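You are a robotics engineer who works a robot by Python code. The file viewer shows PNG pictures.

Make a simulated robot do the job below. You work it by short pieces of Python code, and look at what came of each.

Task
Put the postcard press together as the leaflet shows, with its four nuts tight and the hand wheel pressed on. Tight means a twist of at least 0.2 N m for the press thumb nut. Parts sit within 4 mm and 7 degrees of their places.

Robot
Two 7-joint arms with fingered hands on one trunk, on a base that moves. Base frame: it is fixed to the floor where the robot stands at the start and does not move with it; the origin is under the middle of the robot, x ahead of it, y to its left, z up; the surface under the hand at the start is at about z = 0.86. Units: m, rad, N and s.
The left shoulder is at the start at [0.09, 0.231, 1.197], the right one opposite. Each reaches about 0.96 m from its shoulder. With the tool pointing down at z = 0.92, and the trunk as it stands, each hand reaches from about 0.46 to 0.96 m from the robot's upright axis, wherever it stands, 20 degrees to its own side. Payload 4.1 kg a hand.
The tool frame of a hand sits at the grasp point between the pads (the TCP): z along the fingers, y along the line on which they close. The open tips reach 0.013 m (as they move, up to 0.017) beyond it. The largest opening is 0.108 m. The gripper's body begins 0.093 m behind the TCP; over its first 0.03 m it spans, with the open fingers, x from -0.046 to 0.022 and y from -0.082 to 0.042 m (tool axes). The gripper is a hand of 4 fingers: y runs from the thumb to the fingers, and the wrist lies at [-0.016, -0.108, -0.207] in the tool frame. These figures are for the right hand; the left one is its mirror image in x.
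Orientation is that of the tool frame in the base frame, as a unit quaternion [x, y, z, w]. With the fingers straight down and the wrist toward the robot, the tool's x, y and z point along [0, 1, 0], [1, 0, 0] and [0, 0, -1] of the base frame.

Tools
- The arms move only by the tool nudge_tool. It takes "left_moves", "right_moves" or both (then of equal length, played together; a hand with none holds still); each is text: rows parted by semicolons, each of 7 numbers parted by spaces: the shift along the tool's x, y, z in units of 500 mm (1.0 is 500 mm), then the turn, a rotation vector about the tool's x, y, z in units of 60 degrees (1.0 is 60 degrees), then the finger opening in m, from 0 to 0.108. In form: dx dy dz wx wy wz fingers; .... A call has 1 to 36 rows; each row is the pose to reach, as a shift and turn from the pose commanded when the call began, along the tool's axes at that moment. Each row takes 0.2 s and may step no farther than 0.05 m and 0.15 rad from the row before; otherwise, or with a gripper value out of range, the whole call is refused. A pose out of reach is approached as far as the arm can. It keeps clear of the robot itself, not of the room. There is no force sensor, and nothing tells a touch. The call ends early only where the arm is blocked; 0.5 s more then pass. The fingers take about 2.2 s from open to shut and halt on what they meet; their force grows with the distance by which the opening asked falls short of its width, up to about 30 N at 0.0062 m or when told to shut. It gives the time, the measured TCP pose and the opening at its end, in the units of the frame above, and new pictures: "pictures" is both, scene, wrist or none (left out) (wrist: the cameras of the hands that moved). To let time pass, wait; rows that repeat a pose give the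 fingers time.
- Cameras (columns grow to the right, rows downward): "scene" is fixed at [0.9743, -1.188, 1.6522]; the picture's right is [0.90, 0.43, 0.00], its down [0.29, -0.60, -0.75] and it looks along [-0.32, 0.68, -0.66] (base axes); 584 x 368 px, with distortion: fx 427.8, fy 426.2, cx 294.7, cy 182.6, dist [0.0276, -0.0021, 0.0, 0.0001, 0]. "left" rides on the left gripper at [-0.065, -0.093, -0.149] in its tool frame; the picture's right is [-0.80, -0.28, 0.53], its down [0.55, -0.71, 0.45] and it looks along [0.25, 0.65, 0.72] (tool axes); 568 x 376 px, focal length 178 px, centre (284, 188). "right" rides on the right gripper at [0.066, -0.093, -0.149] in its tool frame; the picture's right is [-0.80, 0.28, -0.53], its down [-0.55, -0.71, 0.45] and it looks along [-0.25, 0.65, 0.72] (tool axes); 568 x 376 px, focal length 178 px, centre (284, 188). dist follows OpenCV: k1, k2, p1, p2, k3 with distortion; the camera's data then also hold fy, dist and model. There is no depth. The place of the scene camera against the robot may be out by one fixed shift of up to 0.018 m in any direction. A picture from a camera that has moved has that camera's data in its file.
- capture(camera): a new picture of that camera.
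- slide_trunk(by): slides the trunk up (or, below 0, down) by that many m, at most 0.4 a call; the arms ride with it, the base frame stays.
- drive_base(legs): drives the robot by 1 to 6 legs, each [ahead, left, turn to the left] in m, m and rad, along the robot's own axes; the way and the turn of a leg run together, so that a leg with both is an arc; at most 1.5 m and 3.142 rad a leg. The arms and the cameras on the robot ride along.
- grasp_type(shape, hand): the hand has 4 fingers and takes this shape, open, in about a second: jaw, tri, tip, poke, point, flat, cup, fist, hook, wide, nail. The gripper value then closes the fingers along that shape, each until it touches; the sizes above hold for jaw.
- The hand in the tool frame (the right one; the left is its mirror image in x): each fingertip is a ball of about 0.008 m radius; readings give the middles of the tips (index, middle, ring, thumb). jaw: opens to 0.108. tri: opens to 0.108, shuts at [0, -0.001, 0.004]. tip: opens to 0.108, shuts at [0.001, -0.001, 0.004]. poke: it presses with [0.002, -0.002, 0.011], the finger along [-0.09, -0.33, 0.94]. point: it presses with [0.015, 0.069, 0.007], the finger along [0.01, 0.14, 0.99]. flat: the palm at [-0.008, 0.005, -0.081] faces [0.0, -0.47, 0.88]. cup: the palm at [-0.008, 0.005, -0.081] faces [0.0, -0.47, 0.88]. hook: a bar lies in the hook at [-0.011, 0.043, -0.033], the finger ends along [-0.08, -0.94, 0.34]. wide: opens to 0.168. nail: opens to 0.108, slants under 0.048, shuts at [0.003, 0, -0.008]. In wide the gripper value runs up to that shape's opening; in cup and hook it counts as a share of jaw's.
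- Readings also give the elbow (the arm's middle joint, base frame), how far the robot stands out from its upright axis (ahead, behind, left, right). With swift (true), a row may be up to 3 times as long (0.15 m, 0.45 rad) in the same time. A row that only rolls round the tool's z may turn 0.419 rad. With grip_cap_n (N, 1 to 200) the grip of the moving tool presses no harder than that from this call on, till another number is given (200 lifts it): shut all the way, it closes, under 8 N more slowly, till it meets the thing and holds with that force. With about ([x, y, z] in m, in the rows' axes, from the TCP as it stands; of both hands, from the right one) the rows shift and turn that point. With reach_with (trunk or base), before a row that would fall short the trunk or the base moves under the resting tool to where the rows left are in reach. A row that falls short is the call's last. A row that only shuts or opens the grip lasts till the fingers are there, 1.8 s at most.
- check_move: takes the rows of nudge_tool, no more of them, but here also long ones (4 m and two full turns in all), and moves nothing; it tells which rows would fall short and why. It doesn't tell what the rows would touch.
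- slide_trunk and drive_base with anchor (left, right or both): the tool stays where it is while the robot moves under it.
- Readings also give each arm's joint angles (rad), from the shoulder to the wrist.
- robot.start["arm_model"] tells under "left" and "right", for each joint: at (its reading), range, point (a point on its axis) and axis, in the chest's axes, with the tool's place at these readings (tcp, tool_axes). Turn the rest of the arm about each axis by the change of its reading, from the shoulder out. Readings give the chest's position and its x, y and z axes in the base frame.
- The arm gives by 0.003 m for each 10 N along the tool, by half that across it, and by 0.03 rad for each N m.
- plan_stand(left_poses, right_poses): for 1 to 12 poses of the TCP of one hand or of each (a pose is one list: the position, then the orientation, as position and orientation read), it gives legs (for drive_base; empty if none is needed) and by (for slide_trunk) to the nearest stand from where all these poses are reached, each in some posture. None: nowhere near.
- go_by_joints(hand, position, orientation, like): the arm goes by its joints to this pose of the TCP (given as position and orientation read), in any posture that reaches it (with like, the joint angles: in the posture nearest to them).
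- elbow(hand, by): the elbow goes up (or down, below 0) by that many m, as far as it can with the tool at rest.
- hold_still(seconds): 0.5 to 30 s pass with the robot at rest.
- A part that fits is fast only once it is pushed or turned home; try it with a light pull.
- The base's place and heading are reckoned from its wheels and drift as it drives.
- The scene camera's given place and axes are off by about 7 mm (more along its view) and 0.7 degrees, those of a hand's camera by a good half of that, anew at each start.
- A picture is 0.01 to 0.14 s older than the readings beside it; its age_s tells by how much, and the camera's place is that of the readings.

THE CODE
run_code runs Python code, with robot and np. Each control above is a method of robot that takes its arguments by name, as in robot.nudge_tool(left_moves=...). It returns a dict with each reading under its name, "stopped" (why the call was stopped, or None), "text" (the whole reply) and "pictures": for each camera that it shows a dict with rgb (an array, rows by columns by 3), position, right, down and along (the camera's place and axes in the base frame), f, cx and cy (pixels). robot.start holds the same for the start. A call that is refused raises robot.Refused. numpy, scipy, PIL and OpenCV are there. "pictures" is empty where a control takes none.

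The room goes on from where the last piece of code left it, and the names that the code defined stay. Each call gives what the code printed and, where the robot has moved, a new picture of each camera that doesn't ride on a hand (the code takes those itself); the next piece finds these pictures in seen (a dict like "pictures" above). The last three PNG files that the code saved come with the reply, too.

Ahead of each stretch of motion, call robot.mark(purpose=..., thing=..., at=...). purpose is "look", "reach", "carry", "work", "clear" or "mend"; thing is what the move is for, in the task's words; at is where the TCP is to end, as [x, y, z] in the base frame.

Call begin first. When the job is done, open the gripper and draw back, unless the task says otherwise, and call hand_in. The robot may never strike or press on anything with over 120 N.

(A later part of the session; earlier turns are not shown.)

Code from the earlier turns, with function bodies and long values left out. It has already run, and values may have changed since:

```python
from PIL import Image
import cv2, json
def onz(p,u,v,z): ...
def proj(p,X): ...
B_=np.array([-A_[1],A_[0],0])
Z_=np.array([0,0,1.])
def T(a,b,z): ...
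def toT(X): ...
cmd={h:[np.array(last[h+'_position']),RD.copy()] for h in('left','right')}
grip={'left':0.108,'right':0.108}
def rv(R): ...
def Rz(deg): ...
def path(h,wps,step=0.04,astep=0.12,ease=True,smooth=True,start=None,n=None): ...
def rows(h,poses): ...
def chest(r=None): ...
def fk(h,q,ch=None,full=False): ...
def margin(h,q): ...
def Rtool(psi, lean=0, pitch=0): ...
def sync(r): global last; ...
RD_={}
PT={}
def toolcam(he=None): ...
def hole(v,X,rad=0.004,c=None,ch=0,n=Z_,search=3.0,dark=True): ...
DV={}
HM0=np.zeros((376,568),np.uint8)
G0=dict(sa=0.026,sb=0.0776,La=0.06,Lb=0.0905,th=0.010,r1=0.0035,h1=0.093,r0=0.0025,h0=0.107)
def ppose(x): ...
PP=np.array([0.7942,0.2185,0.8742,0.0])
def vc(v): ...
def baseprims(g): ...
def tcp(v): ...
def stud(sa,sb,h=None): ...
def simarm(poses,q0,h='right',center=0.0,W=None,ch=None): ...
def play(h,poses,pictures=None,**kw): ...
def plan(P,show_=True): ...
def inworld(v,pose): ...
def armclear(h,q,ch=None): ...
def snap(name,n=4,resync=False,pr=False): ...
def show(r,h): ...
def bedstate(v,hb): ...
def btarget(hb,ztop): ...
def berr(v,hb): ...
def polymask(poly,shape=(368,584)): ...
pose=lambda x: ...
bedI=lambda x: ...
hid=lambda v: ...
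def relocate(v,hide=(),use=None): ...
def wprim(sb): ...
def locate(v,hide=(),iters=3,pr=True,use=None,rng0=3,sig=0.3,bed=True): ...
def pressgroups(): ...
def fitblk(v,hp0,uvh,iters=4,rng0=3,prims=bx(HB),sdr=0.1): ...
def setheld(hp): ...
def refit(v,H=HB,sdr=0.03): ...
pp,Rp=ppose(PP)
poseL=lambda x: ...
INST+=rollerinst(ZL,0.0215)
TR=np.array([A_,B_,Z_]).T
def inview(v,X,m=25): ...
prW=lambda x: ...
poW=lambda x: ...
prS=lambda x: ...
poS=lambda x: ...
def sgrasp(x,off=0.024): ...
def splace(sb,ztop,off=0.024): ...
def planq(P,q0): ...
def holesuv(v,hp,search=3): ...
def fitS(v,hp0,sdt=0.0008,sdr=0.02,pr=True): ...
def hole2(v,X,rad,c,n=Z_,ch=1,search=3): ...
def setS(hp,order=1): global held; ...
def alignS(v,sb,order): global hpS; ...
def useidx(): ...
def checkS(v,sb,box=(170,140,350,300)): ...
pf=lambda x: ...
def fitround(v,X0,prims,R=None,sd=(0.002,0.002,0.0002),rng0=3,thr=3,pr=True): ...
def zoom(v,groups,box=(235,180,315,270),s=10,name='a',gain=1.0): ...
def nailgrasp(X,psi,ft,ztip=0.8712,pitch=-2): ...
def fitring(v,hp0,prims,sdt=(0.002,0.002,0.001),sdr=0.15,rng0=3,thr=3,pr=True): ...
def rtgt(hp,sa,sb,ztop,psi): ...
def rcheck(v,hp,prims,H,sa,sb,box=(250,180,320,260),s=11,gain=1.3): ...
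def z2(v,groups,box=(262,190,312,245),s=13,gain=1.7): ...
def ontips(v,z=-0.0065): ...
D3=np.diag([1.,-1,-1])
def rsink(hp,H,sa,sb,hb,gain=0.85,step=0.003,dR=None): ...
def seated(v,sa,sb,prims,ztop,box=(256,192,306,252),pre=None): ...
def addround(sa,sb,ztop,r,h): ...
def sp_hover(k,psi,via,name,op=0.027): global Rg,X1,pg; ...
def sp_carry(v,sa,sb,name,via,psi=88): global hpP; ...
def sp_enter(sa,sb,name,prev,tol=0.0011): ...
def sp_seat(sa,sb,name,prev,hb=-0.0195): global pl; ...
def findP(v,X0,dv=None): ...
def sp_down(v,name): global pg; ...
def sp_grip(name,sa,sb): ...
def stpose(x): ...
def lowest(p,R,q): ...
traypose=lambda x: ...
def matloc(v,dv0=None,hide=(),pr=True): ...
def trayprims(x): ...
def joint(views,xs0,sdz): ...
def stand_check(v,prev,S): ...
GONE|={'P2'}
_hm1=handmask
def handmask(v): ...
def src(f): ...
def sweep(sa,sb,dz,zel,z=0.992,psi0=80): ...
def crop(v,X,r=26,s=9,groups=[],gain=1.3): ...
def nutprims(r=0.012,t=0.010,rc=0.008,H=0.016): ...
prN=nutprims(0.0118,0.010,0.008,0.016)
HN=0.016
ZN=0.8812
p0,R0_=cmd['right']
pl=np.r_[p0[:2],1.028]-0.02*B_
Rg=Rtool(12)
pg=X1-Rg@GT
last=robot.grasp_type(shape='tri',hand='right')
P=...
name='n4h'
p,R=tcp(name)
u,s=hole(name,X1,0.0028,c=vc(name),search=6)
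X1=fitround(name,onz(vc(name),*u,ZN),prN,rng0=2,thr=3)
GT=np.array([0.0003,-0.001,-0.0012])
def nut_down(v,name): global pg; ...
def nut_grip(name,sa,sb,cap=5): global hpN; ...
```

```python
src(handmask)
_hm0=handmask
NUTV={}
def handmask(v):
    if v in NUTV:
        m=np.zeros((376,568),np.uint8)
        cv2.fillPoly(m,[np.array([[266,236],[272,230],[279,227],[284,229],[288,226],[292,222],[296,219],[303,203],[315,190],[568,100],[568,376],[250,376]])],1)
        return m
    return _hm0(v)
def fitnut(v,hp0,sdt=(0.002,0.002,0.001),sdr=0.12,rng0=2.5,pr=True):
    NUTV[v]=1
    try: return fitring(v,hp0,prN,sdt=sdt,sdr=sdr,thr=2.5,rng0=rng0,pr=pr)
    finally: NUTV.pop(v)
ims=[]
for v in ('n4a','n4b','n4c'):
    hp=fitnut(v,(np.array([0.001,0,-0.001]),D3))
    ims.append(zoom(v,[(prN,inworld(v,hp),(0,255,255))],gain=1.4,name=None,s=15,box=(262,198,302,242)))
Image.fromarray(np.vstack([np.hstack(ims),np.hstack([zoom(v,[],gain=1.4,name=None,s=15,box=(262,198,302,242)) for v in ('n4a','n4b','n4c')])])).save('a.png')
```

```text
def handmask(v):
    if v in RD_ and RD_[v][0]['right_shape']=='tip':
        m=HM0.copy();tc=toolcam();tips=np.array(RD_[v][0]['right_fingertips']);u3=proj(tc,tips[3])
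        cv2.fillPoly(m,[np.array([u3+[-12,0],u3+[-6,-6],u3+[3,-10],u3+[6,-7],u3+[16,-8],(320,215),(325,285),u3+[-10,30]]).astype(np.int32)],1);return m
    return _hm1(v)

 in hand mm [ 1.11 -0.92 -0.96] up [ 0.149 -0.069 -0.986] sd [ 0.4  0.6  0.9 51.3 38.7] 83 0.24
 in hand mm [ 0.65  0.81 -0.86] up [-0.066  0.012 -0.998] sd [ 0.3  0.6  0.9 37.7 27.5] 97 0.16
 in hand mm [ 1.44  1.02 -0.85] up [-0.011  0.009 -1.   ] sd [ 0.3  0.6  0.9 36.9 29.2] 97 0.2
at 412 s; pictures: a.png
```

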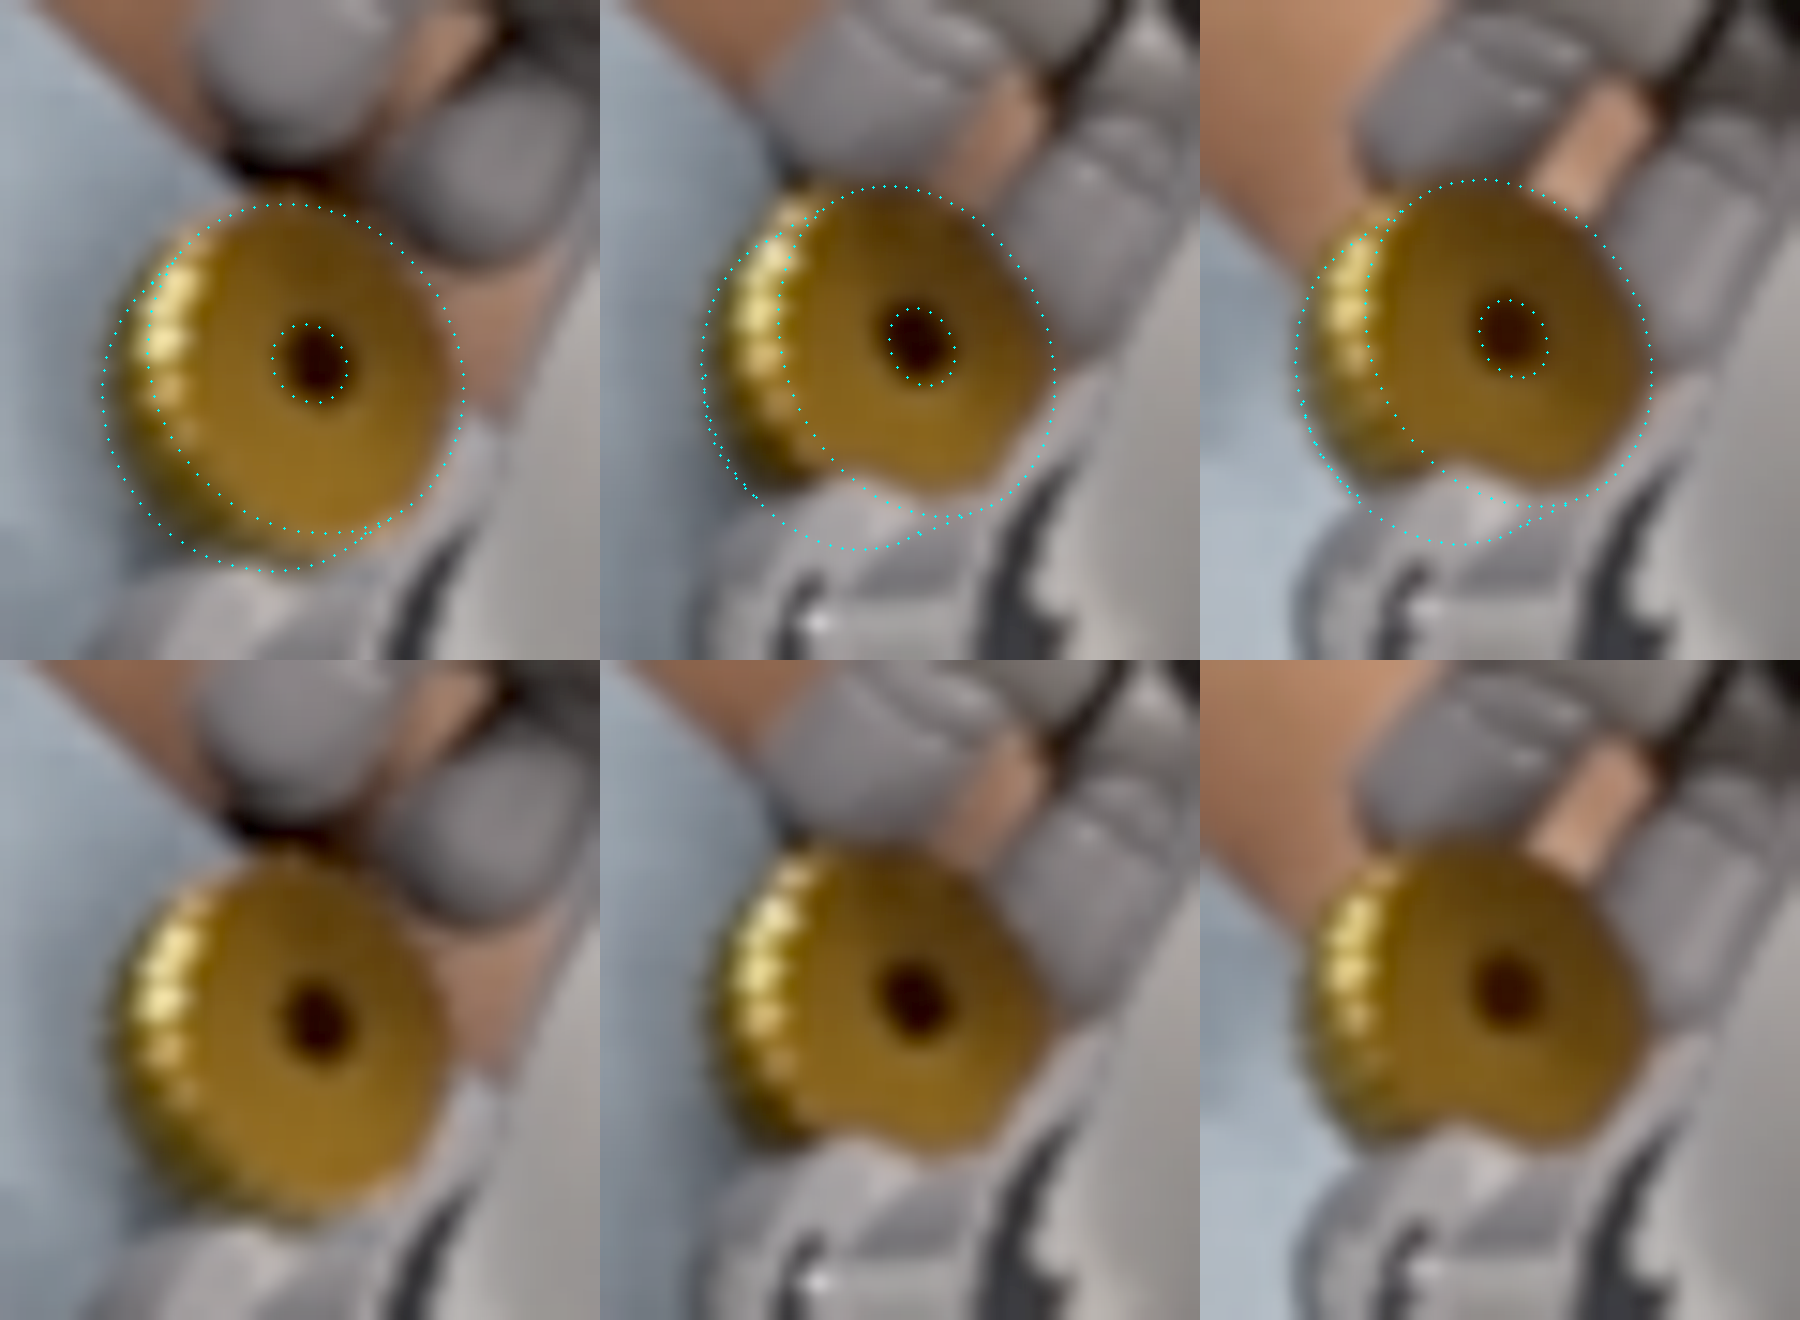

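```python
def holept(v,zt=-0.001,guess=(0.001,0.001)):
    p,R=tcp(v);c=vc(v);u,s=hole(v,p+R@np.r_[guess,zt],0.0028,c=c,search=4)
    tc=toolcam();return onz(tc,*u,zt),u,s
for v in ('n4a','n4b','n4c'): print(holept(v))
hpN=(holept('n4c')[0],D3)
def chain(dz,verbose=True):
    ch=(chest()[0]+dz*Z_,chest()[1]);q=np.array(last['right_joint angles']);cur=(cmd['right'][0]+dz*Z_,cmd['right'][1])
    def run(w,tag):
        nonlocal q,cur
        P=path('right',w,start=cur);Q=simarm(P,q,ch=ch);q=Q[-1];cur=P[-1][:2]
        err=max(np.linalg.norm(fk('right',a,ch)[0]-p[0])+0.3*np.linalg.norm(rv(fk('right',a,ch)[1].T@p[1])) for a,p in zip(Q,P));m=np.min([margin('right',a) for a in Q],0)
        print('  ',tag,'err',round(err,4),'minmargin',m.min().round(2),'j%d'%(m.argmin()+1),'leaf',round(min(armclear('right',a,ch) for a in Q),3),'q',q.round(2),'elb',toT(fk('right',q,ch,True)[2][3]).round(2),'dqmax',np.abs(np.diff(Q,axis=0)).max().round(2))
    for (sa,sb),(p0_,p1_),nk,psn in [((-1,-1),(160,0),'N1',20),((1,-1),(150,-10),'N2',20),((-1,1),(140,20),'N3',-10),((1,1),(115,0),None,0)]:
        s=stud(sa,sb)+0.012*Z_
        run([(T(0.76,-0.15,1.03),Rtool(60)),(s+0.025*Z_,Rtool(p0_)),(s,Rtool(p0_))],'to stud %d %d'%(sa,sb))
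        run([(s,Rtool((p0_+p1_)/2)),(s,Rtool(p1_))],'turn')
        run([(s,Rtool((p0_+p1_)/2)),(s,Rtool(p0_))],'back')
        run([(s,Rtool(70))],'last')
        if nk: 
            X=np.r_[PT[nk][:2],0.88]
            run([(s+0.04*Z_,),(T(0.74,-0.15,1.02),Rtool(40)),(X+0.06*Z_,Rtool(psn)),(X,Rtool(psn))],nk);run([(X+0.05*Z_,)],'lift')
for dz in (0.10,0.15): print(dz);chain(dz)
```

```text
(array([ 0.0005, -0.0005, -0.001 ]), array([282.7183, 221.6945]), np.float64(1.0535546144142007))
(array([ 0.0013,  0.001 , -0.001 ]), array([282.5312, 220.1606]), np.float64(1.0627755086171602))
(array([ 0.0021,  0.0012, -0.001 ]), array([282.0121, 219.6032]), np.float64(1.0255507545819151))
0.1
   to stud -1 -1 err 0.0 minmargin 0.1 j6 leaf 0.14 q [ 0.9   0.77 -0.49  1.17  1.67 -1.9  -1.63] elb [ 0.62 -0.11  1.18] dqmax 0.12
   turn err 0.0 minmargin 0.14 j6 leaf 0.03 q [ 0.51  0.57 -0.41  1.87  0.15 -1.81  1.16] elb [ 0.53 -0.15  1.04] dqmax 0.15
   back err 0.0 minmargin 0.14 j6 leaf 0.032 q [ 0.92  0.79 -0.55  1.17  1.71 -1.87 -1.63] elb [ 0.62 -0.12  1.19] dqmax 0.15
   last err 0.0 minmargin 0.17 j6 leaf 0.072 q [ 0.48  0.93 -0.4   1.87  1.03 -1.19  0.09] elb [ 0.57 -0.25  1.12] dqmax 0.15
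   N1 err 0.0 minmargin 0.32 j4 leaf 0.077 q [-0.69  0.82  0.4   2.02  0.79 -0.87  0.26] elb [ 0.26 -0.48  1.12] dqmax 0.13
   lift err 0.0 minmargin 0.41 j4 leaf 0.411 q [-0.74  0.88  0.5   2.1   0.86 -0.94  0.31] elb [ 0.27 -0.49  1.14] dqmax 0.05
   to stud 1 -1 err 0.0 minmargin 0.18 j6 leaf 0.171 q [ 1.03  0.75 -0.57  0.86  1.67 -1.82 -1.7 ] elb [ 0.63 -0.08  1.21] dqmax 0.15
   turn err 0.0 minmargin 0.22 j6 leaf 0.058 q [ 0.62  0.64 -0.49  1.68  0.23 -1.78  1.34] elb [ 0.57 -0.14  1.08] dqmax 0.16
   back err 0.0 minmargin 0.21 j6 leaf 0.061 q [ 1.04  0.77 -0.62  0.86  1.71 -1.8  -1.7 ] elb [ 0.63 -0.09  1.22] dqmax 0.16
   last err 0.0 minmargin 0.24 j6 leaf 0.116 q [ 0.61  1.01 -0.54  1.68  1.17 -1.07  0.  ] elb [ 0.6  -0.24  1.17] dqmax 0.16
   N2 err 0.0 minmargin 0.22 j1 leaf 0.119 q [-0.84  1.01  0.34  1.94  0.88 -0.63  0.34] elb [ 0.28 -0.51  1.19] dqmax 0.2
   lift err 0.0 minmargin 0.22 j1 leaf 0.452 q [-0.93  1.06  0.46  2.02  0.95 -0.67  0.37] elb [ 0.28 -0.52  1.23] dqmax 0.06
   to stud -1 1 err 0.0 minmargin 0.23 j1 leaf 0.093 q [ 1.15  0.57 -0.72  0.82  1.69 -1.57 -1.41] elb [0.61 0.   1.22] dqmax 0.27
   turn err 0.0 minmargin 0.48 j6 leaf 0.014 q [ 0.82  0.59 -0.76  1.6   0.39 -1.52  1.16] elb [ 0.58 -0.07  1.12] dqmax 0.17
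   back err 0.0 minmargin 0.47 j6 leaf 0.018 q [ 1.17  0.58 -0.77  0.82  1.74 -1.54 -1.41] elb [ 0.61 -0.    1.23] dqmax 0.17
   last err 0.0 minmargin 0.51 j6 leaf 0.05 q [ 0.88  0.81 -0.85  1.59  1.   -1.03  0.3 ] elb [ 0.62 -0.13  1.17] dqmax 0.18
   N3 err 0.0218 minmargin 0.0 j1 leaf 0.055 q [-1.08  0.54  0.64  2.01  0.75 -0.72  0.42] elb [ 0.09 -0.47  1.17] dqmax 0.41
   lift err 0.0025 minmargin 0.0 j1 leaf 0.524 q [-1.15  0.58  0.72  2.1   0.82 -0.77  0.46] elb [ 0.09 -0.48  1.2 ] dqmax 0.04
   to stud 1 1 err 0.0 minmargin 0.0 j1 leaf 0.107 q [ 1.12  0.61 -0.68  0.83  1.61 -1.35 -1.09] elb [ 0.62 -0.02  1.22] dqmax 0.25
   turn err 0.0 minmargin 0.41 j6 leaf 0.016 q [ 0.91  0.5  -0.76  1.33  0.33 -1.59  1.37] elb [ 0.58 -0.03  1.13] dqmax 0.18
   back err 0.0 minmargin 0.44 j6 leaf 0.02 q [ 1.13  0.62 -0.73  0.83  1.65 -1.33 -1.09] elb [ 0.62 -0.02  1.22] dqmax 0.18
   last err 0.0 minmargin 0.72 j6 leaf 0.102 q [ 0.94  0.78 -0.83  1.38  1.11 -1.    0.12] elb [ 0.62 -0.11  1.19] dqmax 0.17
0.15
   to stud -1 -1 err 0.0 minmargin 0.15 j6 leaf 0.14 q [ 0.87  0.72 -0.52  1.09  1.61 -1.85 -1.72] elb [ 0.61 -0.1   1.21] dqmax 0.11
   turn err 0.0 minmargin 0.19 j6 leaf 0.027 q [ 0.43  0.45 -0.34  1.78  0.01 -1.71  1.07] elb [ 0.49 -0.13  1.06] dqmax 0.15
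   back err 0.0 minmargin 0.19 j6 leaf 0.032 q [ 0.89  0.74 -0.57  1.09  1.65 -1.82 -1.72] elb [ 0.62 -0.11  1.22] dqmax 0.15
   last err 0.0 minmargin 0.22 j6 leaf 0.072 q [ 0.43  0.85 -0.4   1.8   0.96 -1.15  0.02] elb [ 0.55 -0.24  1.14] dqmax 0.15
   N1 err 0.0 minmargin 0.38 j4 leaf 0.077 q [-0.64  0.77  0.32  1.92  0.74 -0.8   0.22] elb [ 0.26 -0.46  1.14] dqmax 0.11
   lift err 0.0 minmargin 0.46 j1 leaf 0.411 q [-0.69  0.83  0.4   2.02  0.79 -0.87  0.27] elb [ 0.26 -0.48  1.17] dqmax 0.05
   to stud 1 -1 err 0.0 minmargin 0.23 j6 leaf 0.169 q [ 1.02  0.69 -0.59  0.73  1.62 -1.77 -1.81] elb [ 0.62 -0.06  1.25] dqmax 0.17
   turn err 0.0 minmargin 0.27 j6 leaf 0.054 q [ 0.55  0.54 -0.44  1.59  0.1  -1.69  1.28] elb [ 0.54 -0.13  1.1 ] dqmax 0.17
   back err 0.0 minmargin 0.26 j6 leaf 0.057 q [ 1.03  0.7  -0.65  0.73  1.67 -1.74 -1.81] elb [ 0.62 -0.07  1.25] dqmax 0.17
   last err 0.0 minmargin 0.29 j6 leaf 0.116 q [ 0.57  0.94 -0.55  1.62  1.12 -1.01 -0.04] elb [ 0.59 -0.24  1.19] dqmax 0.16
   N2 err 0.0 minmargin 0.28 j1 leaf 0.119 q [-0.77  1.    0.2   1.83  0.81 -0.53  0.37] elb [ 0.29 -0.5   1.22] dqmax 0.16
   lift err 0.0 minmargin 0.29 j1 leaf 0.452 q [-0.86  1.06  0.31  1.93  0.85 -0.57  0.41] elb [ 0.29 -0.52  1.26] dqmax 0.05
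   to stud -1 1 err 0.0 minmargin 0.29 j1 leaf 0.1 q [ 1.14  0.5  -0.74  0.67  1.68 -1.52 -1.53] elb [0.6  0.02 1.26] dqmax 0.25
   turn err 0.0 minmargin 0.53 j6 leaf 0.011 q [ 0.74  0.52 -0.74  1.52  0.3  -1.44  1.13] elb [ 0.56 -0.07  1.14] dqmax 0.17
   back err 0.0 minmargin 0.51 j6 leaf 0.015 q [ 1.16  0.51 -0.8   0.67  1.73 -1.5  -1.53] elb [0.6  0.02 1.26] dqmax 0.17
   last err 0.0 minmargin 0.55 j6 leaf 0.05 q [ 0.83  0.76 -0.87  1.52  0.95 -0.95  0.27] elb [ 0.61 -0.12  1.2 ] dqmax 0.19
   N3 err 0.0554 minmargin 0.0 j1 leaf 0.055 q [-1.09  0.63  0.44  1.88  0.58 -0.51  0.63] elb [ 0.11 -0.49  1.23] dqmax 0.24
   lift err 0.023 minmargin 0.0 j1 leaf 0.544 q [-1.15  0.66  0.52  1.99  0.65 -0.56  0.64] elb [ 0.11 -0.5   1.26] dqmax 0.05
   to stud 1 1 err 0.0139 minmargin 0.0 j1 leaf 0.114 q [ 1.12  0.54 -0.72  0.68  1.63 -1.29 -1.21] elb [0.61 0.   1.26] dqmax 0.35
   turn err 0.0 minmargin 0.51 j6 leaf 0.016 q [ 0.86  0.46 -0.76  1.25  0.27 -1.5   1.37] elb [ 0.57 -0.02  1.16] dqmax 0.19
   back err 0.0 minmargin 0.54 j6 leaf 0.02 q [ 1.13  0.55 -0.77  0.68  1.68 -1.27 -1.21] elb [0.61 0.   1.26] dqmax 0.19
   last err 0.0 minmargin 0.73 j4 leaf 0.102 q [ 0.91  0.75 -0.89  1.31  1.1  -0.89  0.1 ] elb [ 0.62 -0.1   1.22] dqmax 0.18
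at 412 s; pictures: none, as the robot has not moved
```

```python
hpN=(np.array([0.0017,0.0011,-0.001]),D3)
r=robot.slide_trunk(by=0.11);sync(r);print(toT(cmd['right'][0]),last['chest position'])
def nut_carry(sa,sb,name,via,psi,hb=0.007):
    global hpN
    Rt=Rtool(psi);cb=hpN[0]-HN*hpN[1][:,2];pt=stud(sa,sb)+hb*Z_-Rt@cb
    P=path('right',via+[(pt+0.02*Z_-0.035*B_,Rt),(pt+0.006*Z_,Rt),(pt,Rt)],step=0.04);Q=plan(P);play('right',P);snap(name);print(last['right_fingertips'])
    DV[name]=T(0.001,-0.0022,-0.0007);locate(name,use=useidx())
    h_=holept(name);print(h_)
    return rcheck(name,hpN,prN,HN,sa,sb,box=(240,180,320,260),s=10,gain=1.4)
e=nut_carry(-1,-1,'m1a',[(T(0.79,-0.3,1.03),Rtool(55)),(T(0.77,0.0,1.035),Rtool(125))],145)
```

```text
[ 0.8166 -0.5452  1.0134] [0.0495, -0.021, 1.3192]
rows 23 err 0.0 end q [ 0.82  0.79 -0.41  1.28  1.65 -1.78 -1.38] min margin [0.63 1.2  1.81 0.75 1.1  0.2  1.62] j6 -1.81 -1.09 j2max 1.22 elbow end [ 0.62 -0.14  1.17] min elbow z 1.175 leaf 0.141
right t 419.7 T [0.7664 0.1402 1.0057] w 0.0171 elbow [ 0.62 -0.16  1.18] q [ 0.81  0.84 -0.44  1.34  1.7  -1.74 -1.35]  
[[0.0097, 0.016, 0.0051], [-0.0106, 0.0133, 0.0042], [-0.0273, -0.0052, -0.0696], [-0.0012, -0.0196, 0.0034]]
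Traceback (most recent call last):
  File "code150", line 11, in handmask
    return _hm0(v)
  File "code207", line 10, in handmask
    return _hm1(v)
  File "code150", line 11, in handmask
    return _hm0(v)
  File "code207", line 10, in handmask
    return _hm1(v)
RecursionError: maximum recursion depth exceeded
at 420 s; pictures: scene
```

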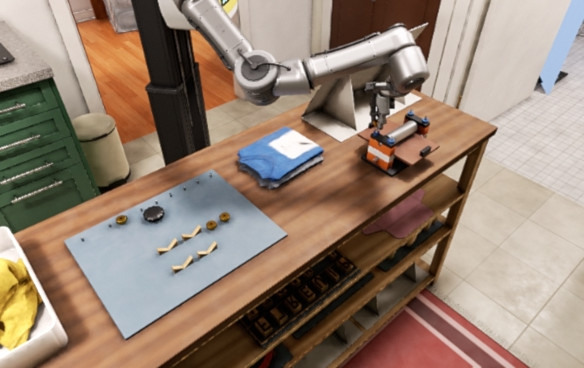

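```python
def hm_base(v):
    m=HM0.copy();tc=toolcam();tips=np.array(RD_[v][0]['right_fingertips']) if v in RD_ else np.array(robot.start['right_fingertips'])
    I=lambda u:tuple(int(round(t)) for t in u)
    for t,root,w in[(tips[0],(330,160),22),(tips[1],(335,172),18),(tips[2],(345,185),16),(tips[3],(300,255),30)]:
        if t[2]<-0.03: continue
        cv2.line(m,I(proj(tc,t)),root,1,w)
    u=proj(tc,tips[3]);cv2.fillPoly(m,[np.array([u+[-5,5],u+[28,14],(325,280),(290,235)]).astype(np.int32)],1)
    return m
_hm0=hm_base
HOLDNUT=True
def handmask(v):
    if v in NUTV:
        m=np.zeros((376,568),np.uint8)
        cv2.fillPoly(m,[np.array([[266,236],[272,230],[279,227],[284,229],[288,226],[292,222],[296,219],[303,203],[315,190],[568,100],[568,376],[250,376]])],1)
        return m
    m=_hm1(v)
    if HOLDNUT and v[0]=='m': cv2.circle(m,(280,222),15,1,-1)
    return m
name='m1a';DV[name]=T(0.001,-0.0022,-0.0007);locate(name,use=useidx());print(holept(name))
e=rcheck(name,hpN,prN,HN,-1,-1,box=(200,160,340,300),s=6,gain=1.4)
```

```text
m1a shift [ 2.53 -3.05 -1.1 ] sd [0.29 0.31 0.54] n 203 62 med 0.36 0.28
(array([ 0.0023,  0.0006, -0.001 ]), array([281.6665, 219.9983]), np.float64(0.901406675588543))
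 bottom-tip mm [-0.74 -1.1   7.65] up [ 0.001 -0.003  1.   ]
at 420 s; pictures: a.png
```

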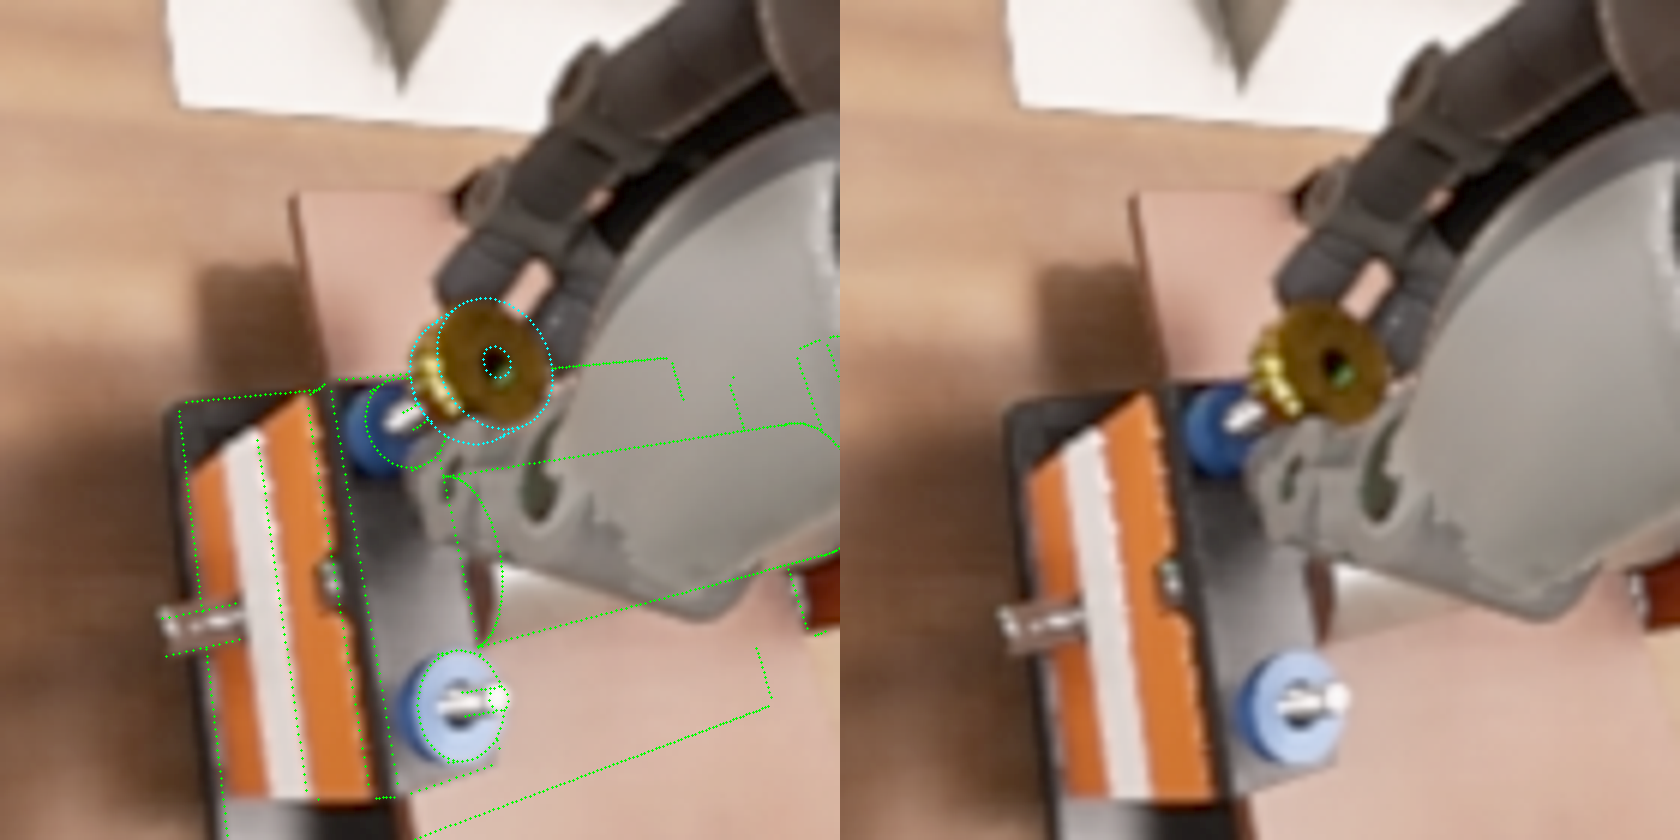

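```python
hpN=(np.array([0.0018,0.0008,-0.001]),D3)
rsink(hpN,HN,-1,-1,0.0012,gain=0.85,step=0.0022)
v='m1b';snap(v);DV[v]=DV['m1a'].copy();locate(v,use=useidx());print(holept(v))
e=rcheck(v,hpN,prN,HN,-1,-1,box=(245,190,315,260),s=12,gain=1.4)
```

```text
right t 420.8 T [0.7672 0.141  0.998 ] w 0.0171 elbow [ 0.62 -0.15  1.18] q [ 0.81  0.83 -0.45  1.32  1.69 -1.74 -1.37]  
m1b shift [ 2.25 -3.62 -0.9 ] sd [0.28 0.29 0.49] n 195 60 med 0.35 0.2
(array([ 0.0023,  0.0006, -0.001 ]), array([281.6931, 219.9742]), np.float64(0.8942167150832745))
 bottom-tip mm [ 0.69 -1.13  0.52] up [ 0.003 -0.003  1.   ]
at 421 s; pictures: scene, a.png
```

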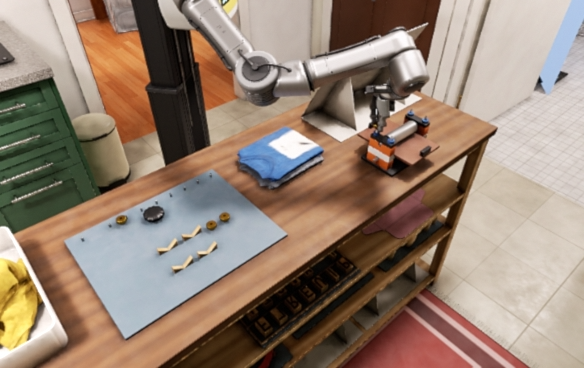

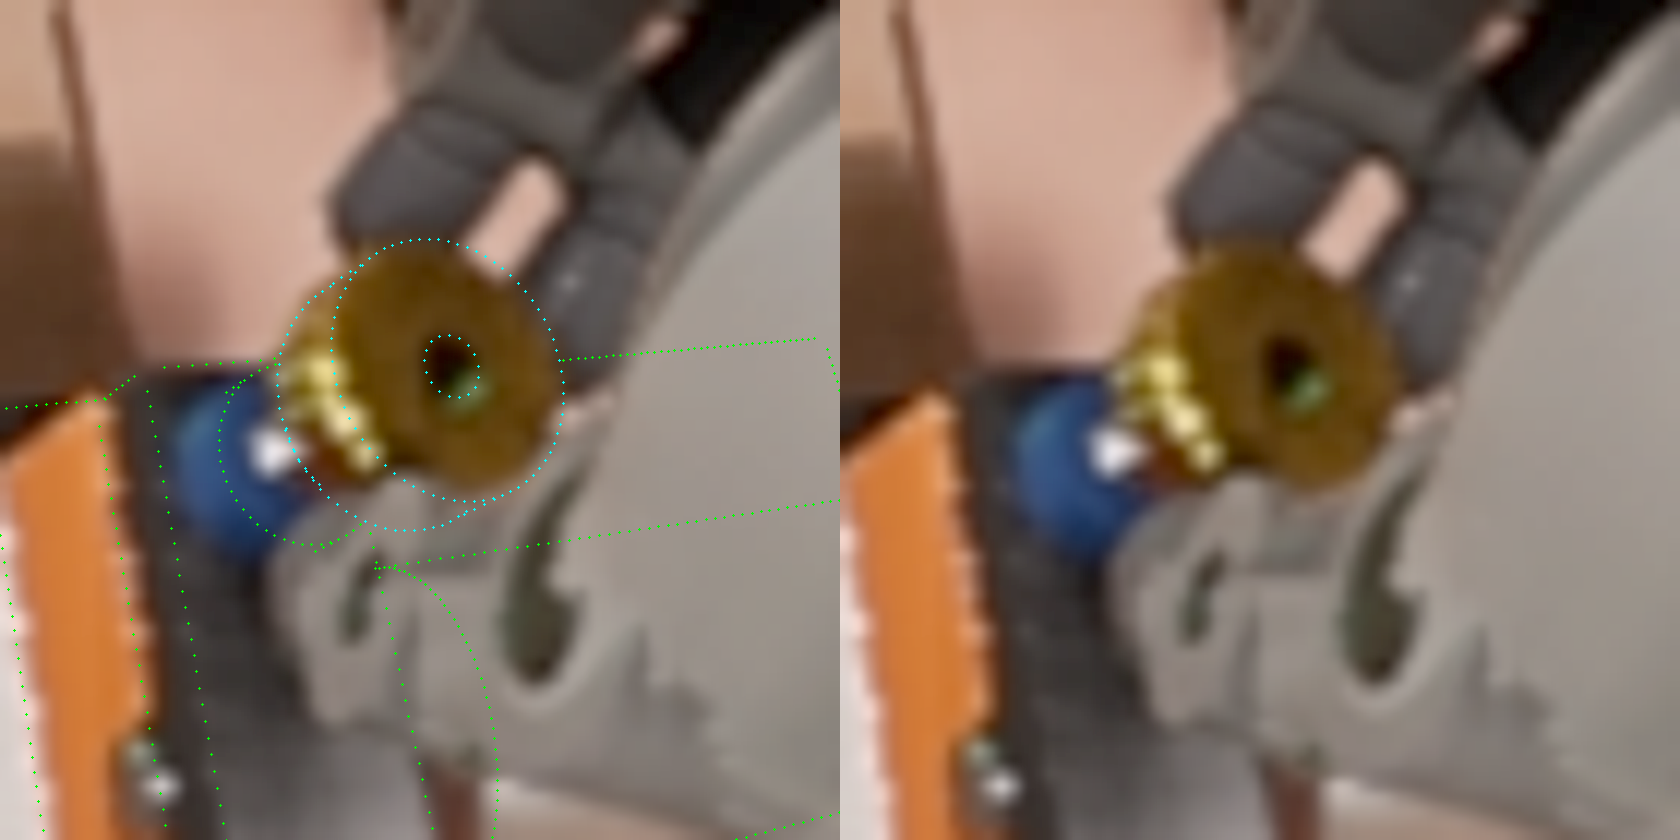

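```python
def nut_set(sa,sb,name,prev,hb=-0.0025,gain=0.9):
    p0,R0_=cmd['right'];cb=hpN[0]-HN*hpN[1][:,2];d=(stud(sa,sb)-(p0+R0_@cb));dz=d[2]+hb;d[2]=0
    P=[(p0+gain*d+f*dz*Z_,R0_,0.0) for f in (0.0,0.1,0.4,0.7,1.0)];play('right',P)
    snap(name);DV[name]=DV[prev].copy();locate(name,use=useidx());print(holept(name),last['right_fingertips']);print('cmd-act',toT(cmd['right'][0]-tcp(name)[0])*1000)
    return rcheck(name,hpN,prN,HN,sa,sb,box=(245,190,315,260),s=12,gain=1.4)
e=nut_set(-1,-1,'m1c','m1b')
```

```text
right t 422.3 T [0.7669 0.1415 0.9928] w 0.0167 elbow [ 0.62 -0.15  1.18] q [ 0.81  0.83 -0.45  1.32  1.68 -1.73 -1.37]  
m1c shift [ 1.82 -4.04  0.36] sd [0.29 0.3  0.52] n 196 58 med 0.34 0.26
(array([ 0.0022,  0.0006, -0.001 ]), array([281.7397, 220.0524]), np.float64(1.038013015874102)) [[0.0097, 0.016, 0.0051], [-0.0106, 0.0133, 0.0042], [-0.0273, -0.0052, -0.0696], [-0.0012, -0.0196, 0.0034]]
cmd-act [0.3214 0.123  0.9809]
 bottom-tip mm [-0.24 -0.23 -3.48] up [ 0.002 -0.003  1.   ]
at 422 s; pictures: scene, a.png
```

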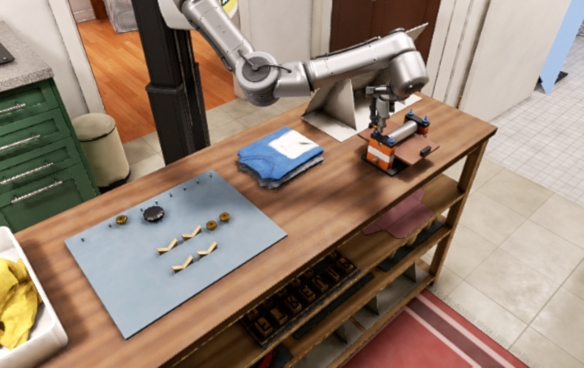

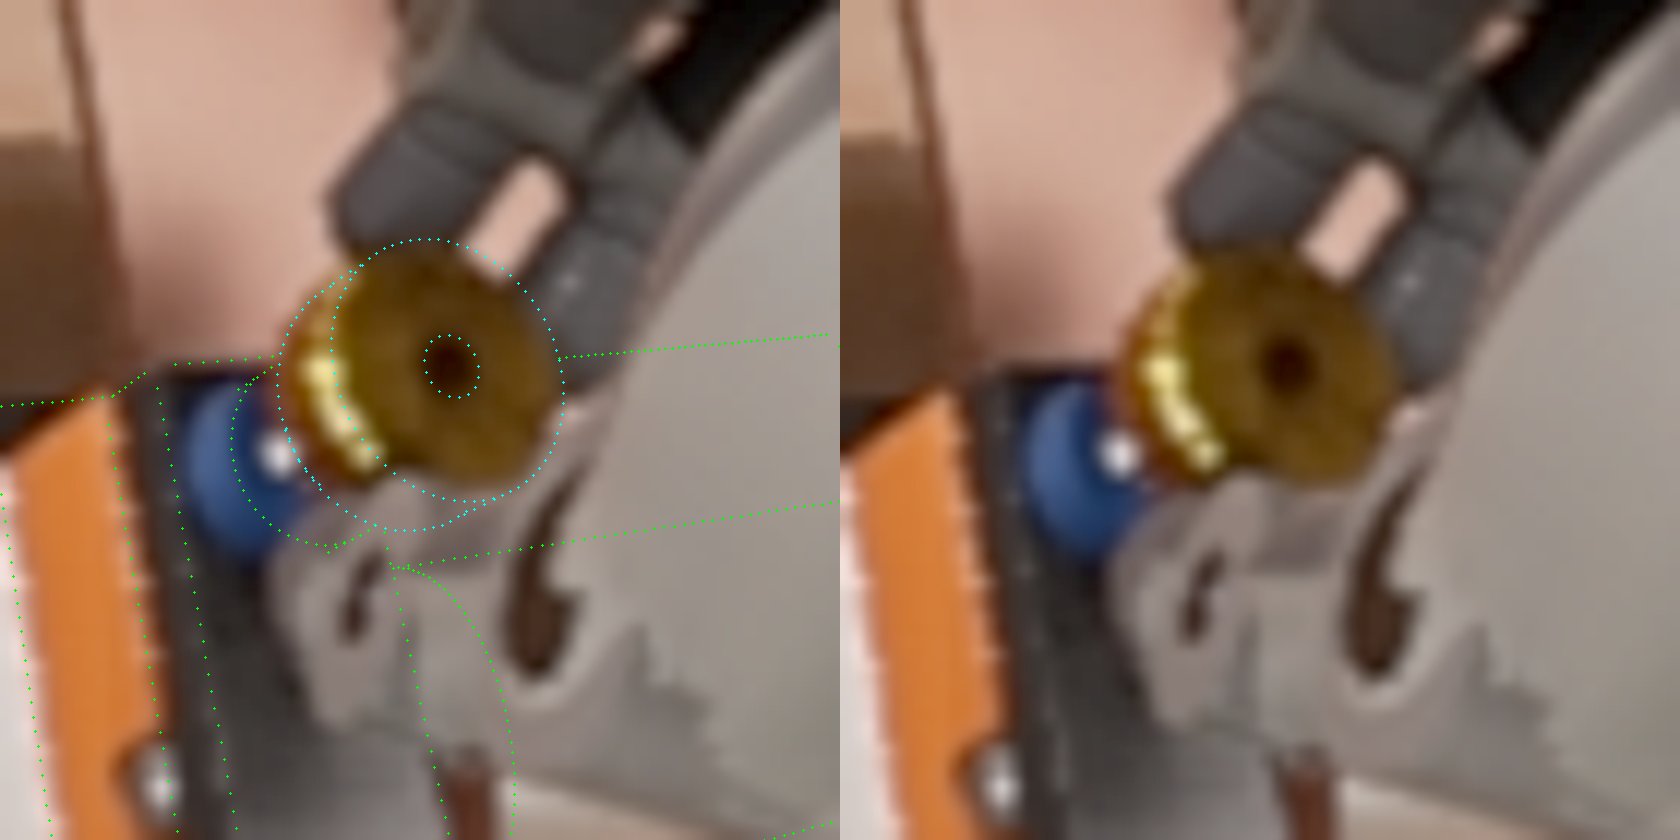

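```python
def nlook(name,prev,sa,sb,box=(245,190,315,260),resync=False):
    snap(name);DV[name]=DV[prev].copy();locate(name,use=useidx());hp_,u,s=holept(name);p,R=tcp(name)
    print(' hole px',u.round(2),np.array(last['right_fingertips'])[[0,1,3]].round(4).tolist(),'cmd-act',(toT(cmd['right'][0]-p)*1000).round(2))
    c=vc(name);s_=stud(sa,sb)
    # height of the nut's top if it is on the stud's axis
    zs=np.arange(0.0,0.022,0.0001);d=np.linalg.norm(proj(c,s_+zs[:,None]*Z_)-u,axis=1);j=d.argmin();print(' nut top over tip mm',round(zs[j]*1000,1),'miss px',d[j].round(2),' TCP-tip',(Rp.T@(p-s_)*1000).round(2))
    Image.fromarray(np.hstack([zoom(name,[(baseprims(G0)+INST,ppose(PP),(0,255,0)),(prN,(s_+zs[j]*Z_,Rp),(0,255,255))],gain=1.4,name=None,s=12,box=box),zoom(name,[],gain=1.4,name=None,s=12,box=box)])).save('a.png')
    if resync: cmd['right']=[p,R]
    return zs[j]
p0,R0_=cmd['right']
play('right',[(p0-z*Z_,R0_,0.0) for z in (0.001,0.002,0.003,0.004)])
z=nlook('m1d','m1c',-1,-1)
```

```text
right t 423.6 T [0.7662 0.1421 0.9897] w 0.0167 elbow [ 0.62 -0.15  1.17] q [ 0.81  0.82 -0.45  1.31  1.68 -1.73 -1.38]  
m1d shift [ 2.4  -4.04 -0.29] sd [0.29 0.3  0.52] n 192 63 med 0.39 0.29
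 hole px [281.58 219.84] [[0.0097, 0.016, 0.0051], [-0.0106, 0.0133, 0.0042], [-0.0012, -0.0196, 0.0034]] cmd-act [-0.46 -0.58  0.01]
 nut top over tip mm 8.2 miss px 0.12  TCP-tip [1.95 1.3  7.51]
at 424 s; pictures: scene, a.png
```

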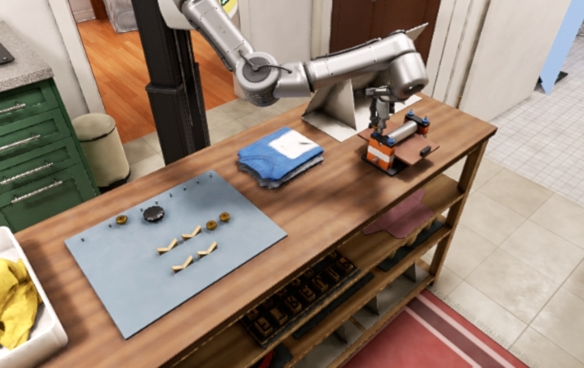

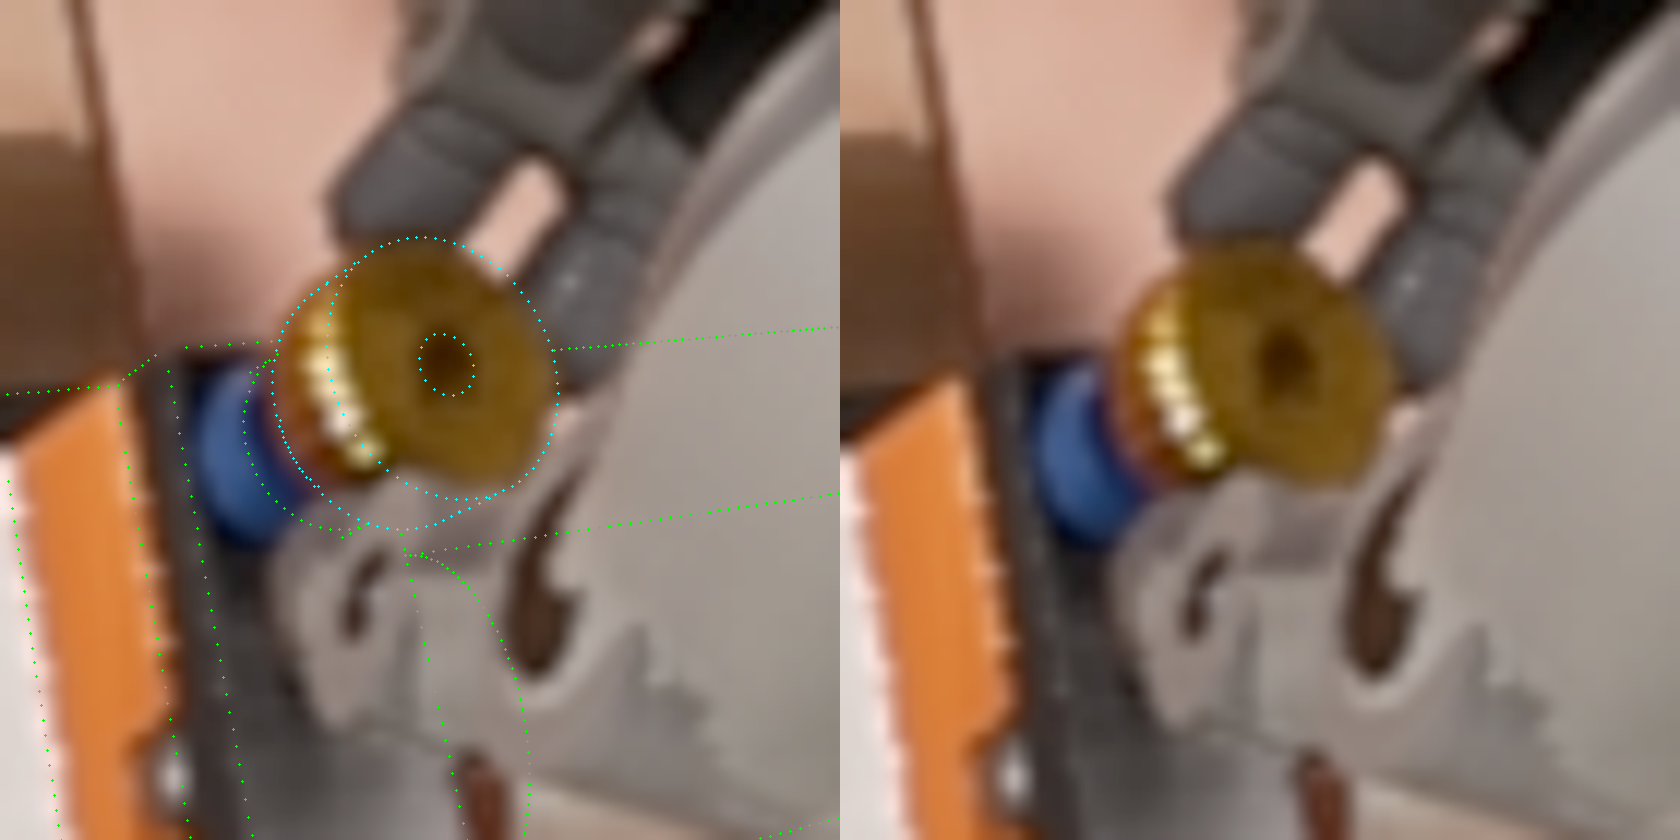

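```python
p0,R0_=cmd['right']
play('right',[(p0-z*Z_,R0_,0.0) for z in (0.0013,0.0026,0.004)])
z=nlook('m1e','m1d',-1,-1)
```

```text
right t 424.7 T [0.7659 0.1413 0.9872] w 0.0149 elbow [ 0.62 -0.15  1.17] q [ 0.8   0.82 -0.45  1.31  1.68 -1.72 -1.38]  
m1e shift [ 2.07 -3.55 -0.84] sd [0.3  0.3  0.51] n 190 60 med 0.37 0.24
 hole px [281.41 219.82] [[0.0098, 0.0146, 0.005], [-0.0106, 0.0133, 0.0042], [-0.0007, -0.0189, 0.004]] cmd-act [ 0.27 -0.49 -1.39]
 nut top over tip mm 5.6 miss px 0.92  TCP-tip [1.22 1.21 4.91]
at 425 s; pictures: scene, a.png
```

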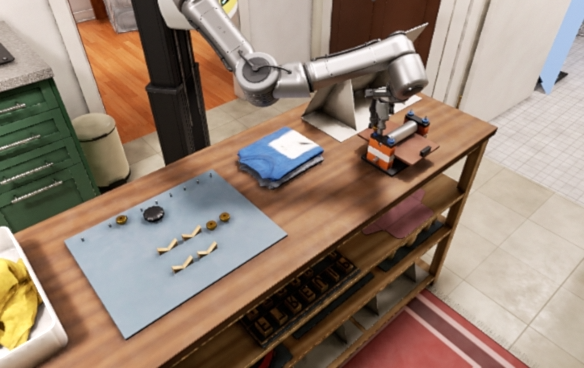

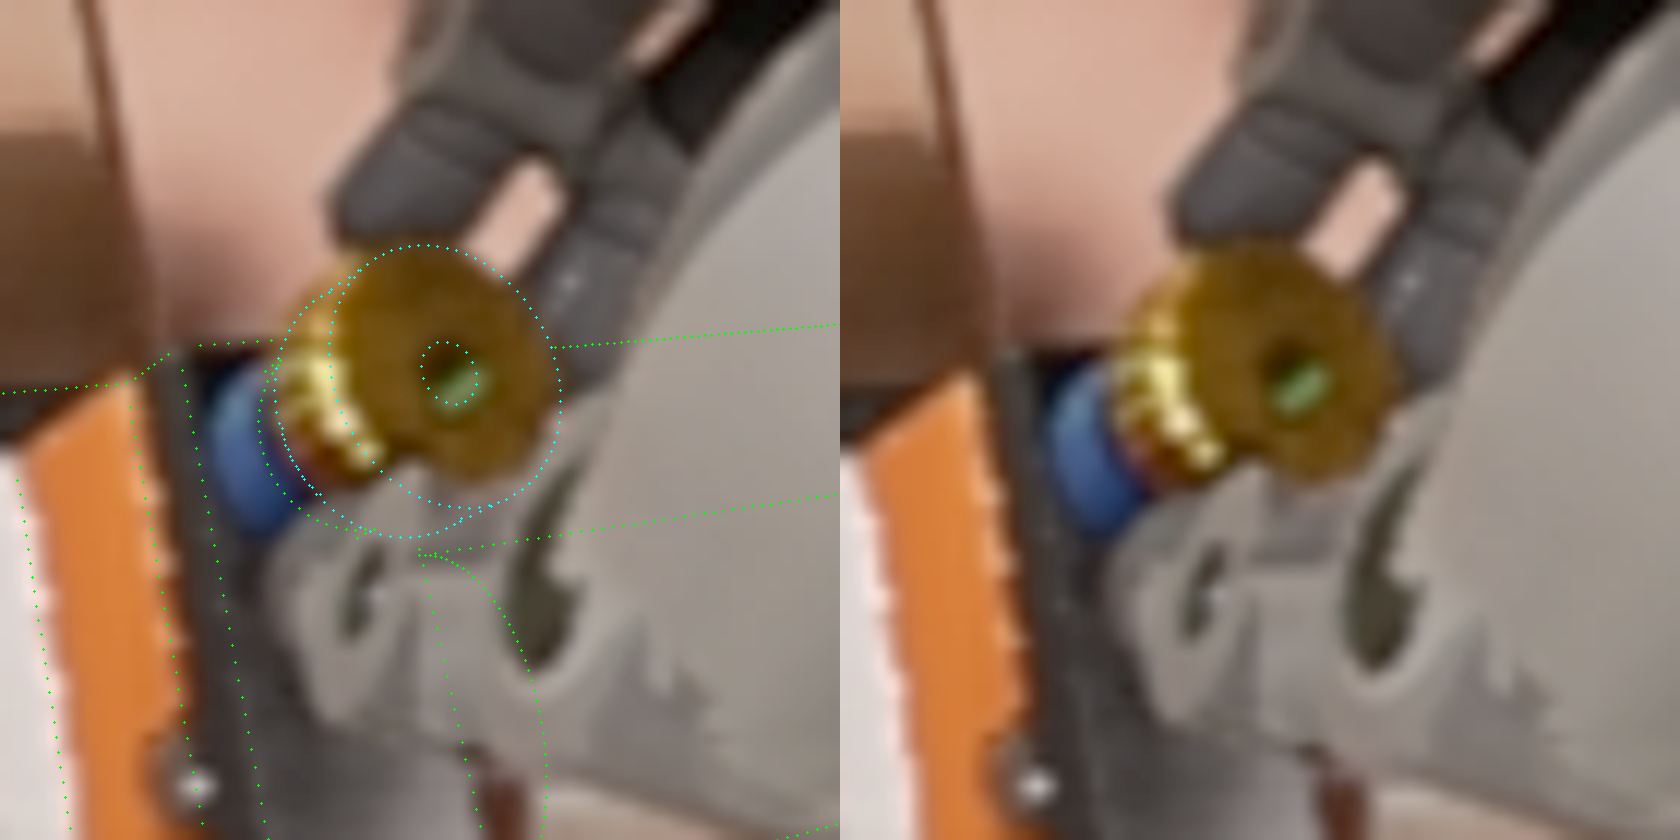

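```python
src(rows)
OFF=np.array([0.0015,-0.0004,0.0])
def psi_of(R): y=toT(R[:,1]);return np.degrees(np.arctan2(y[1],y[0]))
def arc(dpsi,dz=0.0,g=None,astep=0.14,start=None,dxy=np.zeros(3)):
    p0,R0_=start or cmd['right'];ax=p0+R0_@OFF;tot=abs(np.radians(dpsi))/astep;n=int(np.ceil(tot+1.2));w=np.ones(n);w[0]=0.55;w[-1]=0.4;w[-2]=0.85 if n>2 else w[-2]
    fs=np.cumsum(w)/w.sum();g=grip['right'] if g is None else g;out=[]
    for f in fs:
        R=Rz(dpsi*f)@R0_;out.append((ax+f*(dz*Z_+dxy)-R@OFF,R,g))
    return out
print(psi_of(cmd['right'][1]))
P=arc(-125,dz=-0.0003);Q=plan(P)
robot.mark(purpose='work',thing='press thumb nut',at=P[-1][0].tolist())
play('right',P)
z=nlook('m1f','q4d',-1,-1);print([l for l in last['text'].split('\n') if 'allow' in l])
```

```text
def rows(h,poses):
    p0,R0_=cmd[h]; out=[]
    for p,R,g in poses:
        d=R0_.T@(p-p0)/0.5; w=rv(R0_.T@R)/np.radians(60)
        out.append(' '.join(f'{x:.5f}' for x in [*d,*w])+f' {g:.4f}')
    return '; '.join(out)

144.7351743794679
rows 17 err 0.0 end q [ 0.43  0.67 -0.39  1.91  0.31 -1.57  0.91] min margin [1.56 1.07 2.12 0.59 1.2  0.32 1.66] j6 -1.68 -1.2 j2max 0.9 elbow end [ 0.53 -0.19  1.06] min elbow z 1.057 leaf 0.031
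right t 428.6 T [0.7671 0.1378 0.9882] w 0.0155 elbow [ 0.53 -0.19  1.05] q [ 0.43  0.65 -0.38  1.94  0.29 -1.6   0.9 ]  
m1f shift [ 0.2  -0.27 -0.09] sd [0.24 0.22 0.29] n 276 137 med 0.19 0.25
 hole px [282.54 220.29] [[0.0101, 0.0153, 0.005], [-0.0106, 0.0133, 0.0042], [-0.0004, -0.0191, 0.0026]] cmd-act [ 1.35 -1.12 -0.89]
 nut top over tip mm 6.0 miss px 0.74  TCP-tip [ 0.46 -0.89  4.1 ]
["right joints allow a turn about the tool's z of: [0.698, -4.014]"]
at 429 s; pictures: scene, a.png
```

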